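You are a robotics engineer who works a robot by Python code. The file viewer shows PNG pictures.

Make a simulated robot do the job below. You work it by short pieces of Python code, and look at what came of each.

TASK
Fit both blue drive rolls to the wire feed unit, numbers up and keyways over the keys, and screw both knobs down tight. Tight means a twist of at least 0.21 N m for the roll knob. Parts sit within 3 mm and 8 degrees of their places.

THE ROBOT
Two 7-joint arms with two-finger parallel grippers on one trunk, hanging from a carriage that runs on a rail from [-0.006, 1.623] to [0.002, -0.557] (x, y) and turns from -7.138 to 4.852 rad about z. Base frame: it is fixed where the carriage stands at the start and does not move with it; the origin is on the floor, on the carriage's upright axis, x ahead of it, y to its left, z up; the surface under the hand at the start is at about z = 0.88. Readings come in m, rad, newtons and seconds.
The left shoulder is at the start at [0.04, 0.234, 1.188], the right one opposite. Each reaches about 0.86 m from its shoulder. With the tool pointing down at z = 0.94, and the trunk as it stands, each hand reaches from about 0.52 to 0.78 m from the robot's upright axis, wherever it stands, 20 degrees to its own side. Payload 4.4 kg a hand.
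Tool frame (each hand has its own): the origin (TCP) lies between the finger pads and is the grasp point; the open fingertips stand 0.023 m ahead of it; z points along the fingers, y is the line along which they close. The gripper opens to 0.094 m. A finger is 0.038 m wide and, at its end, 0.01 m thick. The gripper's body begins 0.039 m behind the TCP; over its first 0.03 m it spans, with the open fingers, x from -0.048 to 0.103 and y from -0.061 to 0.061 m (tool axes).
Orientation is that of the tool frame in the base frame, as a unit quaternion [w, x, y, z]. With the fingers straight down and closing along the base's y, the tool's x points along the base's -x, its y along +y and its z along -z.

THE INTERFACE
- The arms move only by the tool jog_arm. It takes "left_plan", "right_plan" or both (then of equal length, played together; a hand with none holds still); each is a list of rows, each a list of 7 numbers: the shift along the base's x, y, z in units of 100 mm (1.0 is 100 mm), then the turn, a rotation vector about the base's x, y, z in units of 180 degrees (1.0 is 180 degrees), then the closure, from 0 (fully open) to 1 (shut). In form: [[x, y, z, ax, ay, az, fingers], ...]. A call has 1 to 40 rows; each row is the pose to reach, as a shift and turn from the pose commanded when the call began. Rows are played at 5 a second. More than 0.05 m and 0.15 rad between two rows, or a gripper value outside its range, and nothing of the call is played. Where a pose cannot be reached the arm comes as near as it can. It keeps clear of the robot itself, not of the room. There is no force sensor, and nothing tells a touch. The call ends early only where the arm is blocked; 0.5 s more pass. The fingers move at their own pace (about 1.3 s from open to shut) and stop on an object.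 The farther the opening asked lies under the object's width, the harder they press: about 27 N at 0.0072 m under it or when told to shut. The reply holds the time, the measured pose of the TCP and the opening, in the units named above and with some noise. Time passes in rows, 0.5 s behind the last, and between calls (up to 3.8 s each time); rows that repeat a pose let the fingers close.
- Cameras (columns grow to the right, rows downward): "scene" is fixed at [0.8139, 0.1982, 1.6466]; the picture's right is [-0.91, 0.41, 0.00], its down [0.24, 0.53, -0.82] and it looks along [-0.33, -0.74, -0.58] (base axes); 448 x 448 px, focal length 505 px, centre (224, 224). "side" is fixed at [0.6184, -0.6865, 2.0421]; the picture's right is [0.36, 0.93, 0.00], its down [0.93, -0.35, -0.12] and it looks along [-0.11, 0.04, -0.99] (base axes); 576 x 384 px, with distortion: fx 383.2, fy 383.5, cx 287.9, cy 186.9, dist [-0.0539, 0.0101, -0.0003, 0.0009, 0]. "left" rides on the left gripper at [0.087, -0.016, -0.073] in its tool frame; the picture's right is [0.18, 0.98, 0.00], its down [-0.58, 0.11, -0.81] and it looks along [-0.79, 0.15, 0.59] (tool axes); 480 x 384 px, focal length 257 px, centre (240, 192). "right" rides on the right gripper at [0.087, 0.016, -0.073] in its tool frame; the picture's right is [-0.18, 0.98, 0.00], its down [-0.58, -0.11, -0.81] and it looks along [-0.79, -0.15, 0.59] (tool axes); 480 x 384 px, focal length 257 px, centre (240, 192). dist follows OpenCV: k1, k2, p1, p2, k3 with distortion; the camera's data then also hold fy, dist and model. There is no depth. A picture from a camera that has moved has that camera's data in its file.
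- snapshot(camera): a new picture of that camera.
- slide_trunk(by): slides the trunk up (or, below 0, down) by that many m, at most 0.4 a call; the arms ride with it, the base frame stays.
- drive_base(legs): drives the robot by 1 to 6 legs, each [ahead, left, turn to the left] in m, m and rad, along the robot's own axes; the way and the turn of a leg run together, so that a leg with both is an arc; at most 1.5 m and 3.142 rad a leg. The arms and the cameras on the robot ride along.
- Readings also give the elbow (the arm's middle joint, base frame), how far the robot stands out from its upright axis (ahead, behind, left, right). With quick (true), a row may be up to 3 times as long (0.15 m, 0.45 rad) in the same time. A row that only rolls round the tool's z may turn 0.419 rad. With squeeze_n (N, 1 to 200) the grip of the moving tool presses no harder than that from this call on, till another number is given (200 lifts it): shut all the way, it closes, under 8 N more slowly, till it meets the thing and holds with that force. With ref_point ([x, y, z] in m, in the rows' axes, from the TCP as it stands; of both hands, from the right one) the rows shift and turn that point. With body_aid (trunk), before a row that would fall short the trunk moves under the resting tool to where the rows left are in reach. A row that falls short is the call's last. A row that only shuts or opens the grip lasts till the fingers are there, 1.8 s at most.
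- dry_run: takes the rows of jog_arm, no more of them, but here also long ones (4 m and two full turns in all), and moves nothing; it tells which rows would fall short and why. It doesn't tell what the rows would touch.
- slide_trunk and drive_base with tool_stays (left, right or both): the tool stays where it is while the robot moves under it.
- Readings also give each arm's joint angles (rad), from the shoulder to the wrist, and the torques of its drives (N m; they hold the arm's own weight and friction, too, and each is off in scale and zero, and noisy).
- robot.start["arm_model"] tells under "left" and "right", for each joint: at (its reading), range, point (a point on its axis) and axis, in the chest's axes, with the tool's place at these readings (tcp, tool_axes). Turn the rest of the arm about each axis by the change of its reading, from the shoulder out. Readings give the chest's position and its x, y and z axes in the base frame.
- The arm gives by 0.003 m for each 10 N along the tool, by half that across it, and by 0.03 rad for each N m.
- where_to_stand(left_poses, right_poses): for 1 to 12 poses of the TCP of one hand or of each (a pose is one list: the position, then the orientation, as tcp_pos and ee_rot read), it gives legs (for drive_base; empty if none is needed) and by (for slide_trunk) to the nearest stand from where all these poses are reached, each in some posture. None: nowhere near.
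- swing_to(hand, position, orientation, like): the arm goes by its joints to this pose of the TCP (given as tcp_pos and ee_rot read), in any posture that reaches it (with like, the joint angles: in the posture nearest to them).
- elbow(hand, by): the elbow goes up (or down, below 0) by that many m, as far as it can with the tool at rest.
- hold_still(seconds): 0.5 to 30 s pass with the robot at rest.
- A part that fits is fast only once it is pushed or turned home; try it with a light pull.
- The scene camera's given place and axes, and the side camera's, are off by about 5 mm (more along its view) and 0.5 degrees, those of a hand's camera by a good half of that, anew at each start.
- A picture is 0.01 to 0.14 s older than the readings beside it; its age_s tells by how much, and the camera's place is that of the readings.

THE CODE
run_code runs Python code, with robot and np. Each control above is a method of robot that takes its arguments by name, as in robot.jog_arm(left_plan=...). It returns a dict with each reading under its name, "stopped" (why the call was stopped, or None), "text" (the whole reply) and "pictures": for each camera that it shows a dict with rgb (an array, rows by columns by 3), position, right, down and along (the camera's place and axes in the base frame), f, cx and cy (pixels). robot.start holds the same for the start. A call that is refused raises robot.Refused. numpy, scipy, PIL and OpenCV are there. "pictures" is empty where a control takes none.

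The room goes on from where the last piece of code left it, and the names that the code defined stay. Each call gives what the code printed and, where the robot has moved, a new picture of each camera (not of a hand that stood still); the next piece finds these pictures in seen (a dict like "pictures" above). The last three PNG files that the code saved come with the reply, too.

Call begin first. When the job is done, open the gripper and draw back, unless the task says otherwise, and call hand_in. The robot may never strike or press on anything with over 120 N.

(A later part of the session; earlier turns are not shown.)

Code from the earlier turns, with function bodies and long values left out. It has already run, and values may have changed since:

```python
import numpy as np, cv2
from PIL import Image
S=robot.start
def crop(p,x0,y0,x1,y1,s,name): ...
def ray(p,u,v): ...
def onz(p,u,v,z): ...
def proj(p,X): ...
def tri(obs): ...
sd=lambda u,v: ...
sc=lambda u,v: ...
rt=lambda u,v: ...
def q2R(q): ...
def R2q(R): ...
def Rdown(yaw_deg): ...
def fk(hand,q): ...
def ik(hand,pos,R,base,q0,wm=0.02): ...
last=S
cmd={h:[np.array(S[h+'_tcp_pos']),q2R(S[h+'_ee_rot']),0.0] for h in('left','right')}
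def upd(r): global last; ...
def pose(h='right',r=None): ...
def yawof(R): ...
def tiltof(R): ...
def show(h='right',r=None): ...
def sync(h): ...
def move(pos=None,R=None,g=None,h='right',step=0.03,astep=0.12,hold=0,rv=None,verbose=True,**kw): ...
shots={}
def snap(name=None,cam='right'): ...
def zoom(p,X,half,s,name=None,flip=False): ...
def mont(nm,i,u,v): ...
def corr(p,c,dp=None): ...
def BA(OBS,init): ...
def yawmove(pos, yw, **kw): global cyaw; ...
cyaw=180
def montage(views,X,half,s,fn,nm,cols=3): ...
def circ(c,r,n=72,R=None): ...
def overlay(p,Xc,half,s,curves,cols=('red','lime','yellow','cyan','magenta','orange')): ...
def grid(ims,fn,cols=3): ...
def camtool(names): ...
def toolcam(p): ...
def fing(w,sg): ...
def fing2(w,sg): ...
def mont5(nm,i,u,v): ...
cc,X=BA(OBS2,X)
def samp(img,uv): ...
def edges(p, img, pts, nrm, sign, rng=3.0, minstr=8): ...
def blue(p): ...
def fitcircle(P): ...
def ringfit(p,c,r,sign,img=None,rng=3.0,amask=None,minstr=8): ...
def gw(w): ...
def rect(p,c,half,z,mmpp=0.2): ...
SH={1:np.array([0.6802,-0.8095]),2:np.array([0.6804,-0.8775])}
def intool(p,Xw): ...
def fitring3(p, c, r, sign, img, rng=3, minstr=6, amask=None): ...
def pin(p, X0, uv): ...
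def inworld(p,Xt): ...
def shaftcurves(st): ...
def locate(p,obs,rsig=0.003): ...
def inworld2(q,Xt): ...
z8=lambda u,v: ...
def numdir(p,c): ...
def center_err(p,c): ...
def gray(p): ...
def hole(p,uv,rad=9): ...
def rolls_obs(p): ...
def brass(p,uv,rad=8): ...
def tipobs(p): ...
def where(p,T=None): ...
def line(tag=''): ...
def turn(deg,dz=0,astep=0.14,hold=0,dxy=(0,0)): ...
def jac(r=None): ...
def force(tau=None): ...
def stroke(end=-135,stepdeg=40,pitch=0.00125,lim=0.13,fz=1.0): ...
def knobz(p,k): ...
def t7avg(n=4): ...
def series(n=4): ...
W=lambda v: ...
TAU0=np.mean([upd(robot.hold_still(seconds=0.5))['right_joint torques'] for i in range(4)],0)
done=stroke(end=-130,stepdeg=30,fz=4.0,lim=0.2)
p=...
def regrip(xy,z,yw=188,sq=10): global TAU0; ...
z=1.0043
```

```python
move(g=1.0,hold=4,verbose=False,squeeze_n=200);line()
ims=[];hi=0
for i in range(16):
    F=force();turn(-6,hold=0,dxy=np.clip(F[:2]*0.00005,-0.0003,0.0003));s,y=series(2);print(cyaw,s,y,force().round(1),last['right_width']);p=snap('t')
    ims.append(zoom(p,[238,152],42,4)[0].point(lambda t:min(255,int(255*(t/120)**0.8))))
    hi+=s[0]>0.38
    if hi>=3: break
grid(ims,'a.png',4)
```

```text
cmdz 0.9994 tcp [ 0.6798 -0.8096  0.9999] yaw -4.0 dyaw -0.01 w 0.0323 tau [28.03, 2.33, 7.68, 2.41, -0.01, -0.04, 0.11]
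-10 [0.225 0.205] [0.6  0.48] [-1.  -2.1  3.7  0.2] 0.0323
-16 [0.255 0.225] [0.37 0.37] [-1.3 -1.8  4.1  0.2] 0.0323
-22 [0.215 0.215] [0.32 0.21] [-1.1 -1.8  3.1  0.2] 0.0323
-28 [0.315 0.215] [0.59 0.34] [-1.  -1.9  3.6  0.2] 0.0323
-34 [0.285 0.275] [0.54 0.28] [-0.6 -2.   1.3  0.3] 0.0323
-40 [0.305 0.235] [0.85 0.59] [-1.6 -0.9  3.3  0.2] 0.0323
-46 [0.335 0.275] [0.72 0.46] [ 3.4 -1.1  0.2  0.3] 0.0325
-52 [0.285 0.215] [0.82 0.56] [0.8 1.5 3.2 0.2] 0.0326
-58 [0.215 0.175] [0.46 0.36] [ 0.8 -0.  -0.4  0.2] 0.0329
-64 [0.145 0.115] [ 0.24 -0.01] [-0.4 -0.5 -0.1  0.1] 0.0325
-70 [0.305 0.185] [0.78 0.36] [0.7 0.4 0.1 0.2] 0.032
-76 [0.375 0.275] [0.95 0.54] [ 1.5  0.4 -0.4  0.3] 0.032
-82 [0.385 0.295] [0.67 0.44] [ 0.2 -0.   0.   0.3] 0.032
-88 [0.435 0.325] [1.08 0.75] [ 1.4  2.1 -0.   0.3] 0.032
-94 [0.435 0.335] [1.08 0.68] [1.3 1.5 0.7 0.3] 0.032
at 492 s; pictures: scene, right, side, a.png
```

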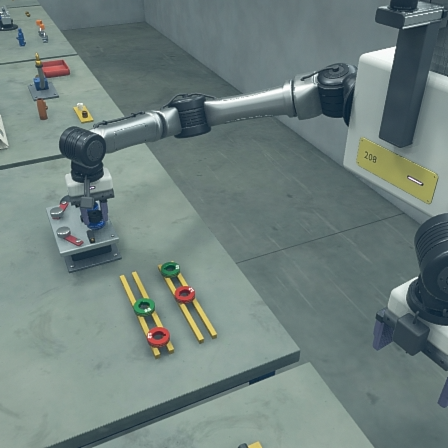

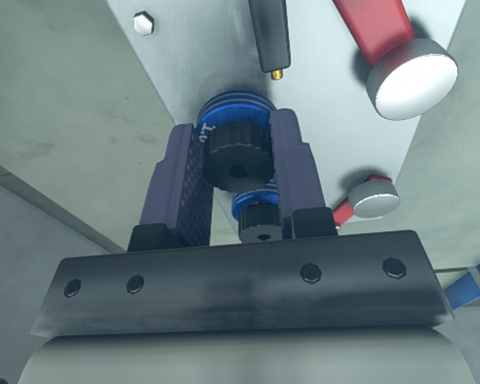

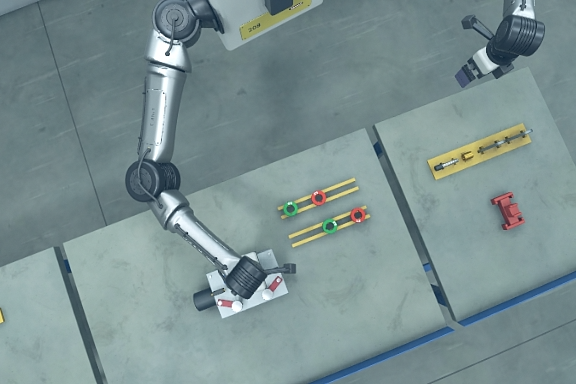

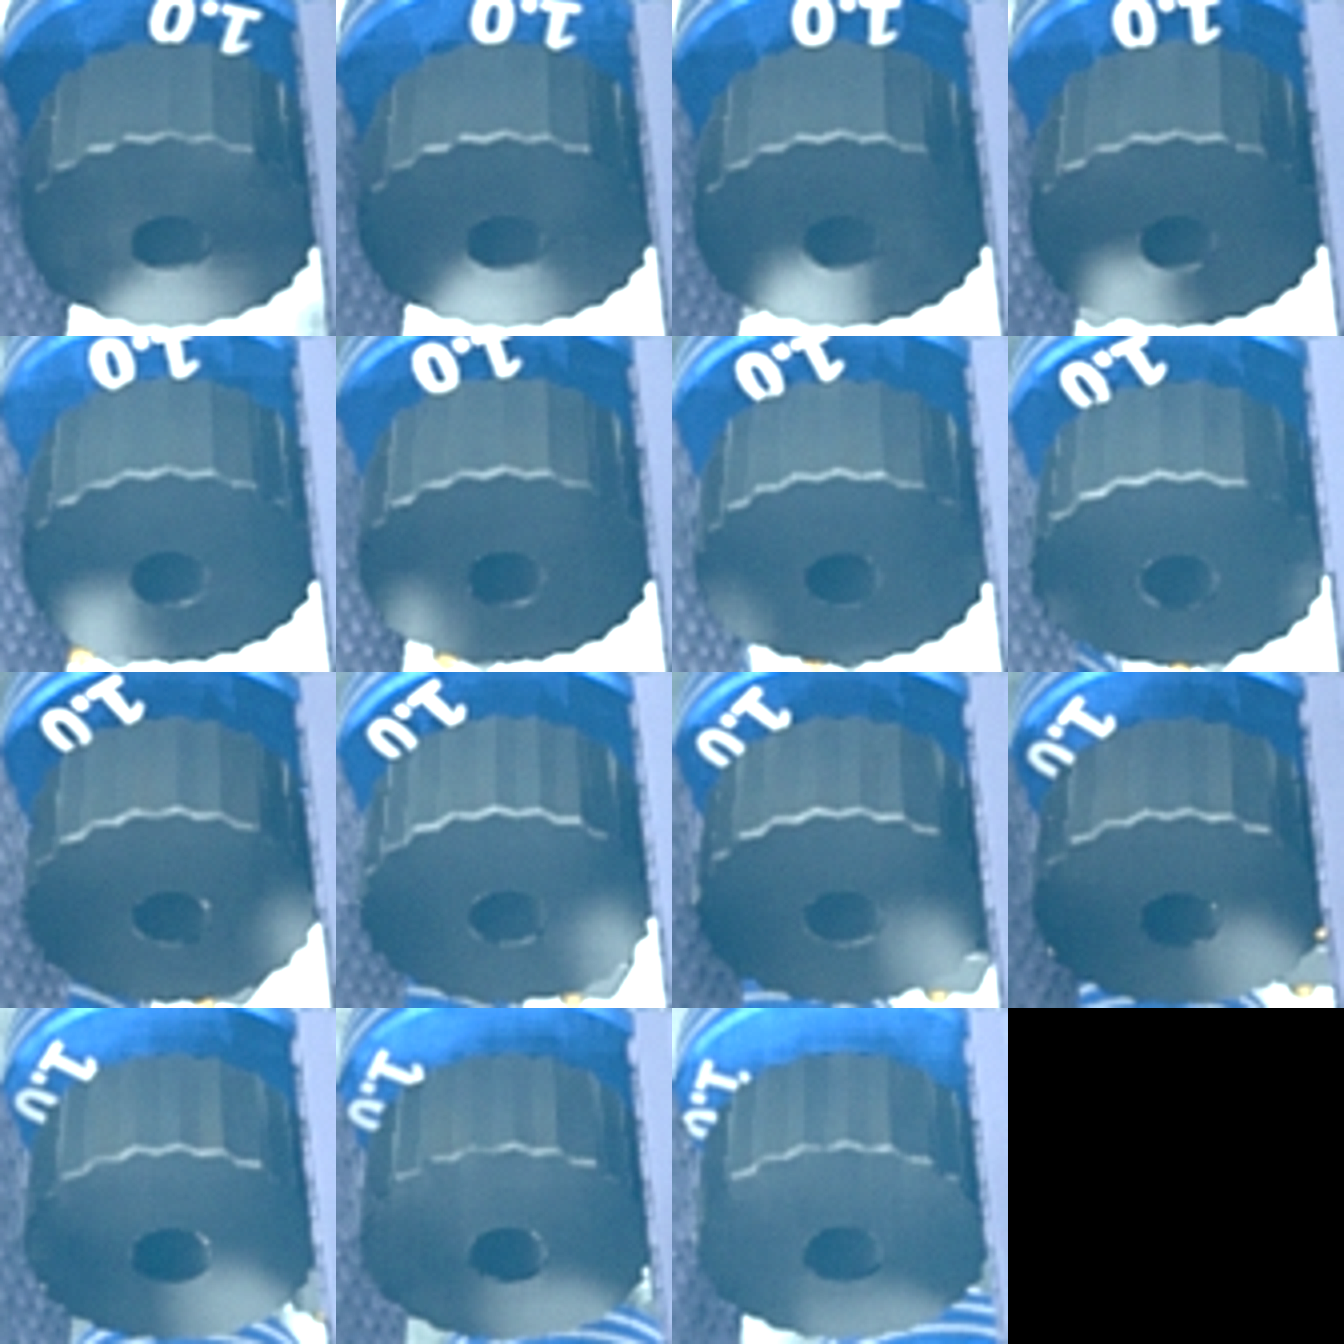

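```python
upd(robot.hold_still(seconds=1.5))
move(g=gw(0.047),hold=3,verbose=False);line()
move(cmd['right'][0]+[0,0,0.025],step=0.008,verbose=False)
move(np.r_[cmd['right'][0][:2],1.06],verbose=False)
yawmove([0.60,-0.8435,1.06],0,g=0.0,verbose=False)
yawmove([0.575,-0.8435,1.0],0,hold=3,verbose=False);p=snap('f0')
zoom(corr(p,cc),[0.68,-0.8435,0.975],70,7,'a.png')
yawmove([0.60,-0.8435,1.06],0,verbose=False)
yawmove([0.665,-0.8435,1.06],0,hold=3,verbose=False);p=snap('f1')
q=locate(p,tipobs(p))
for k in(1,2):
    uv=hole(p,proj(q,np.r_[SH[k],0.9905])[0],12);o,d=ray(q,*uv);t=((SH[k]-o[:2])@d[:2])/(d[:2]@d[:2]);print(k,o+t*d)
zoom(q,[0.68,-0.8435,0.975],100,5,'b.png');
```

```text
cmdz 0.9994 tcp [ 0.6811 -0.8097  0.999 ] yaw -94.3 dyaw -0.30 w 0.0469 tau [30.38, 2.97, 8.41, 3.06, 0.13, -0.04, 0.06]
a.png origin 192 170 scale 7
shift mm [ 0.   0.4 -0.5] rot [0.0017 0.0006 0.0012] res [ 0.16 -0.18 -0.13  0.24 -0.31  0.14  0.31 -0.24]
1 [ 0.6801 -0.8091  0.9906]
2 [ 0.6805 -0.8772  0.9903]
b.png origin 141 3 scale 5
at 504 s; pictures: scene, right, side, a.png, b.png
```

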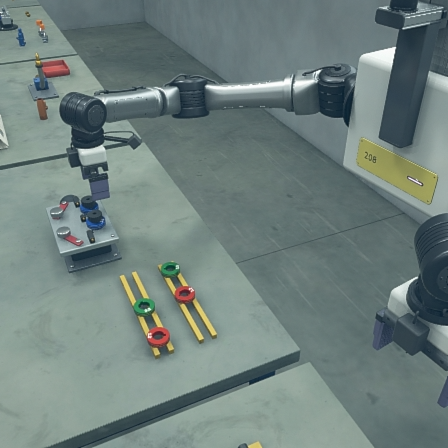

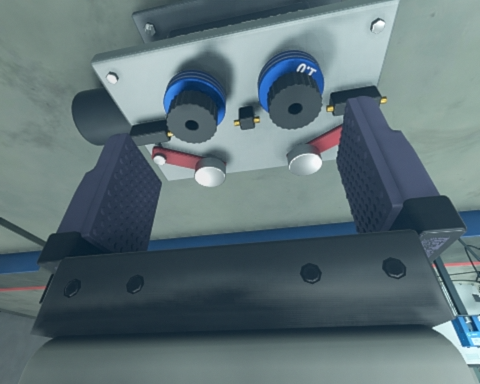

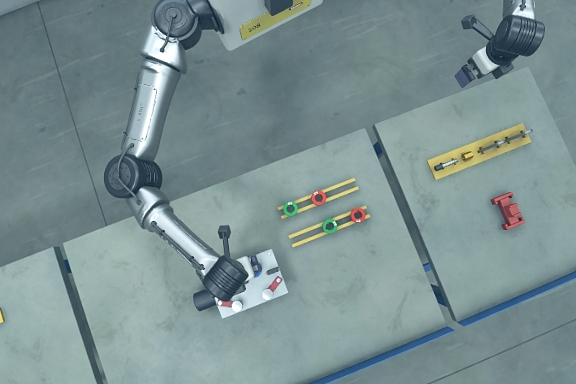

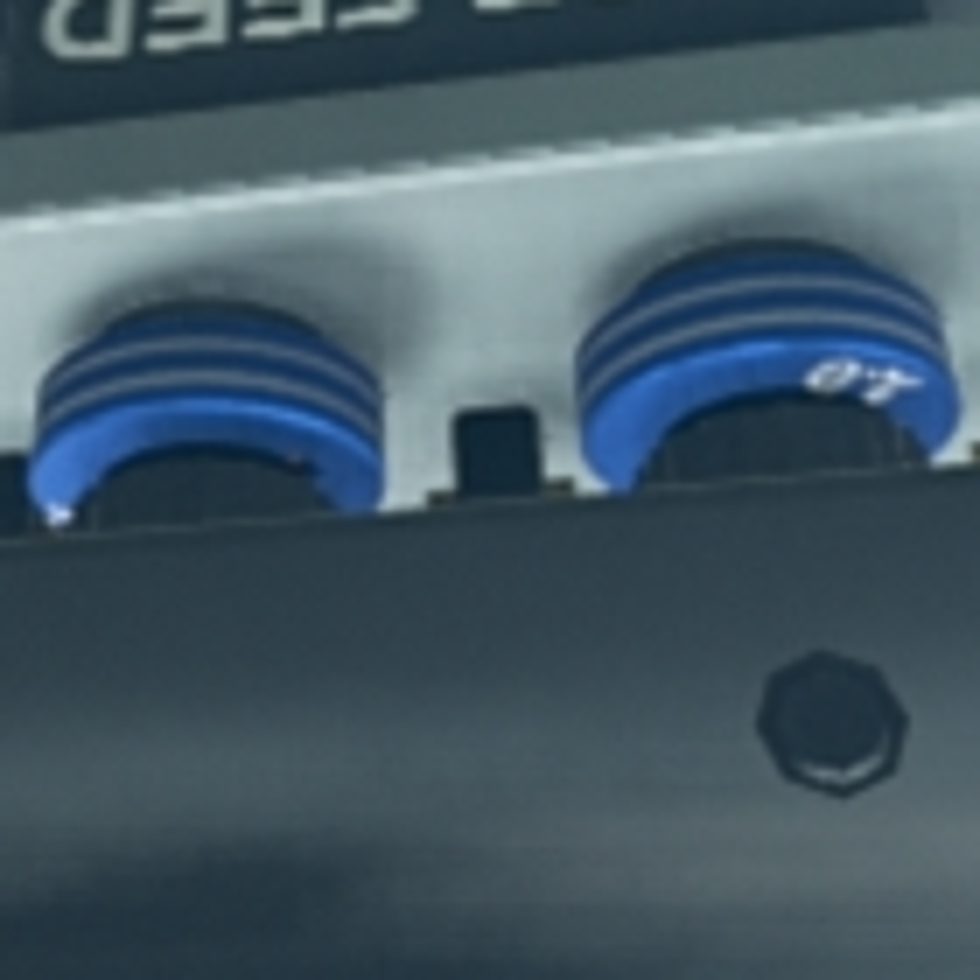

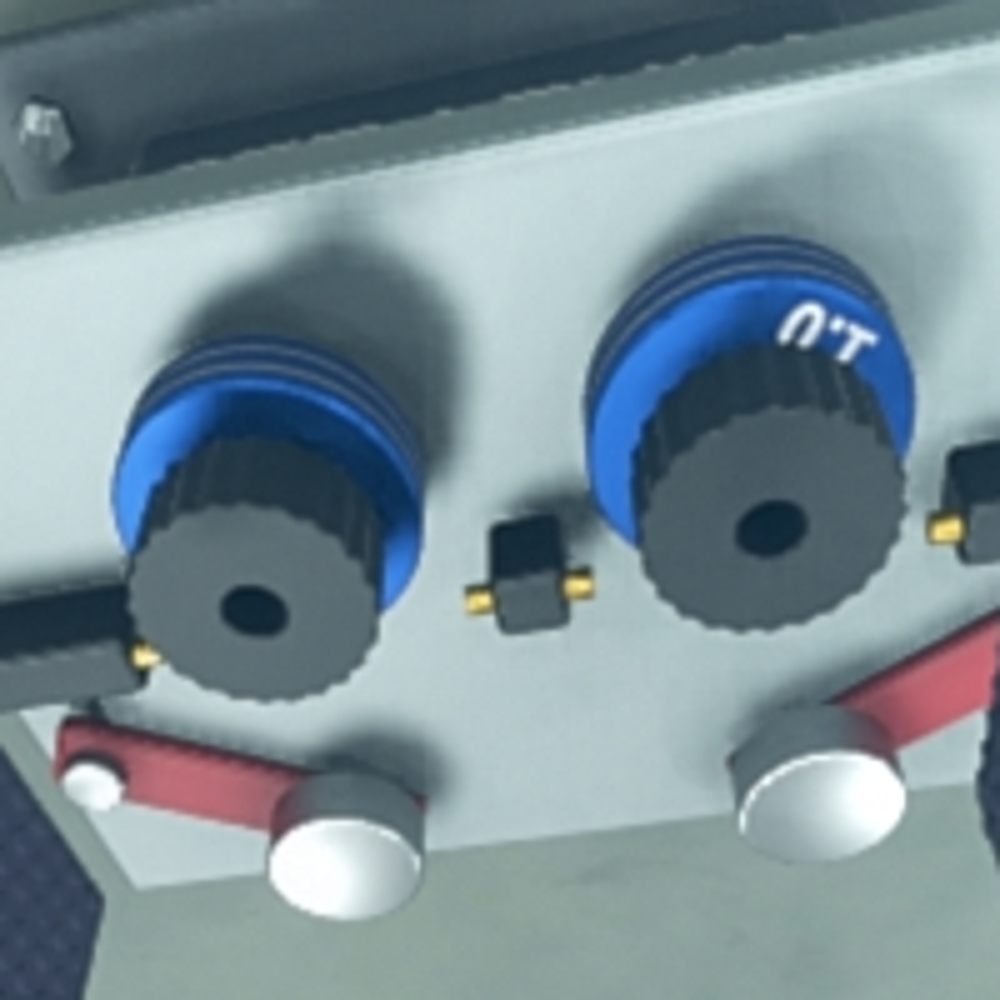

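```python
yawmove([0.65,-0.85,1.12],0,verbose=False)
yawmove([0.52,-0.93,1.14],0,hold=2)
a=snap(cam='side');b=S['pictures']['side']
grid([Image.fromarray(x['rgb'][110:340,170:400]).resize((690,690),Image.BICUBIC) for x in(b,a)],'a.png',2)
```

```text
t 506.8 right [ 0.5182 -0.9302  1.1409] yaw -0.00 tilt [0.002 0.002] w 0.0937 | err [-0.0018 -0.0002  0.0009] rot [ 0.002 -0.002 -0.   ] stop None
   q [1.321, 1.299, -0.998, 1.805, 1.583, -1.904, 0.637] tau [18.0, 3.28, 9.38, 0.47, 0.16, -0.2, 0.03]
at 507 s; pictures: scene, right, side, a.png
```

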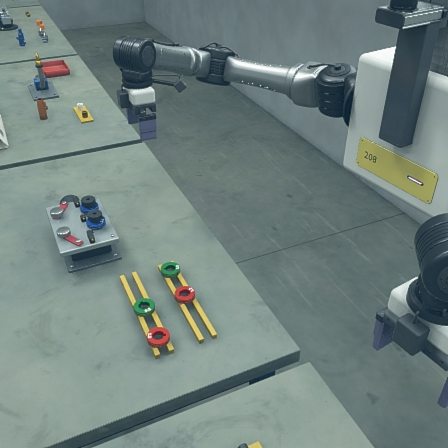

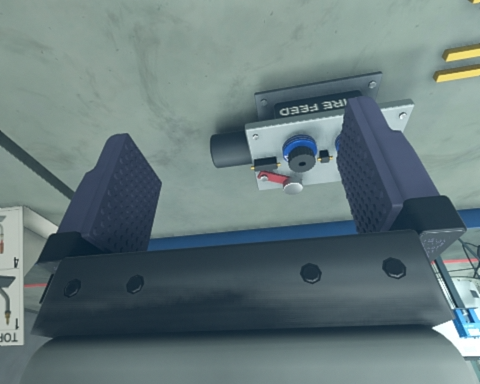

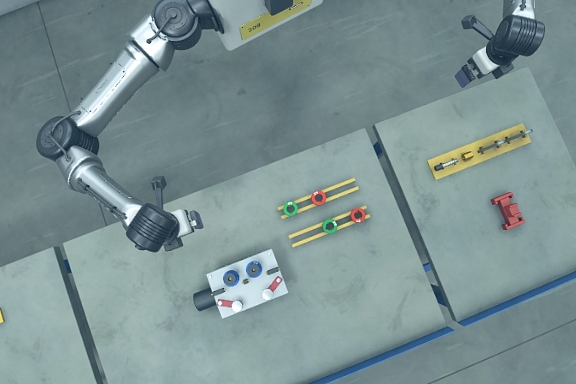

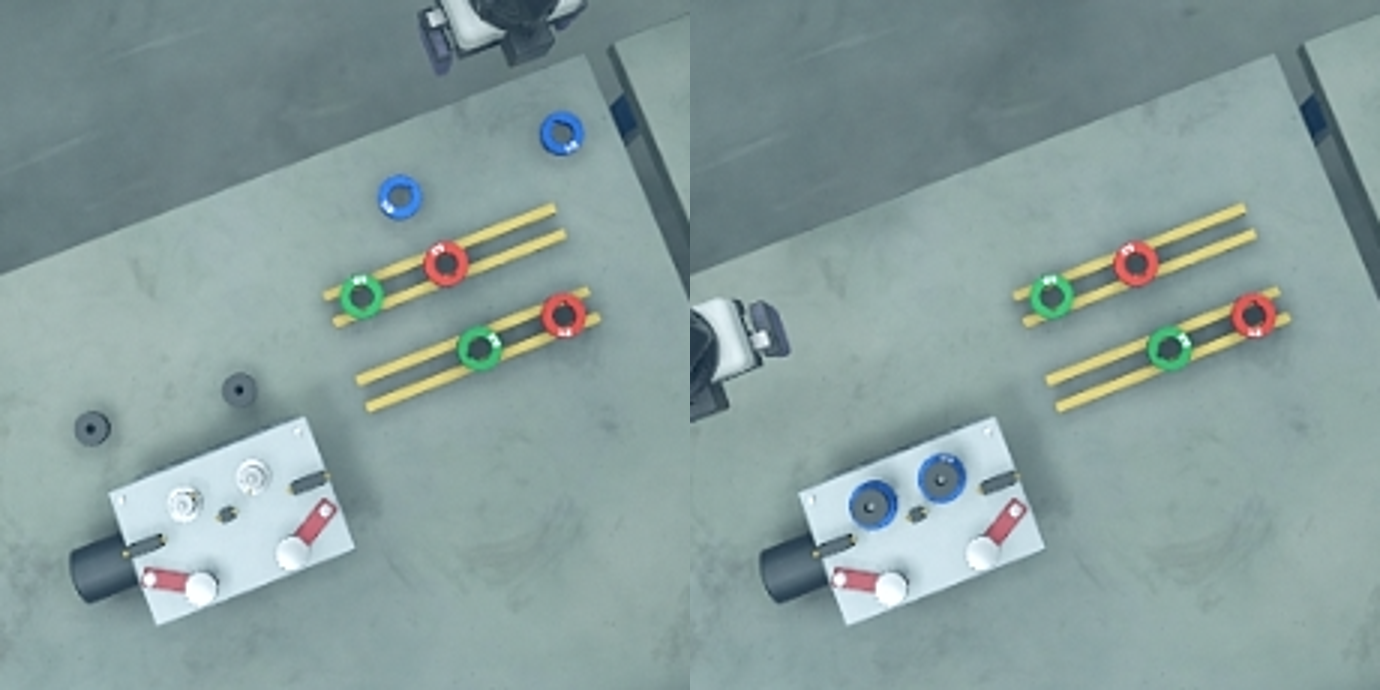

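Request:
hand_in()

```text
Handed in.
```

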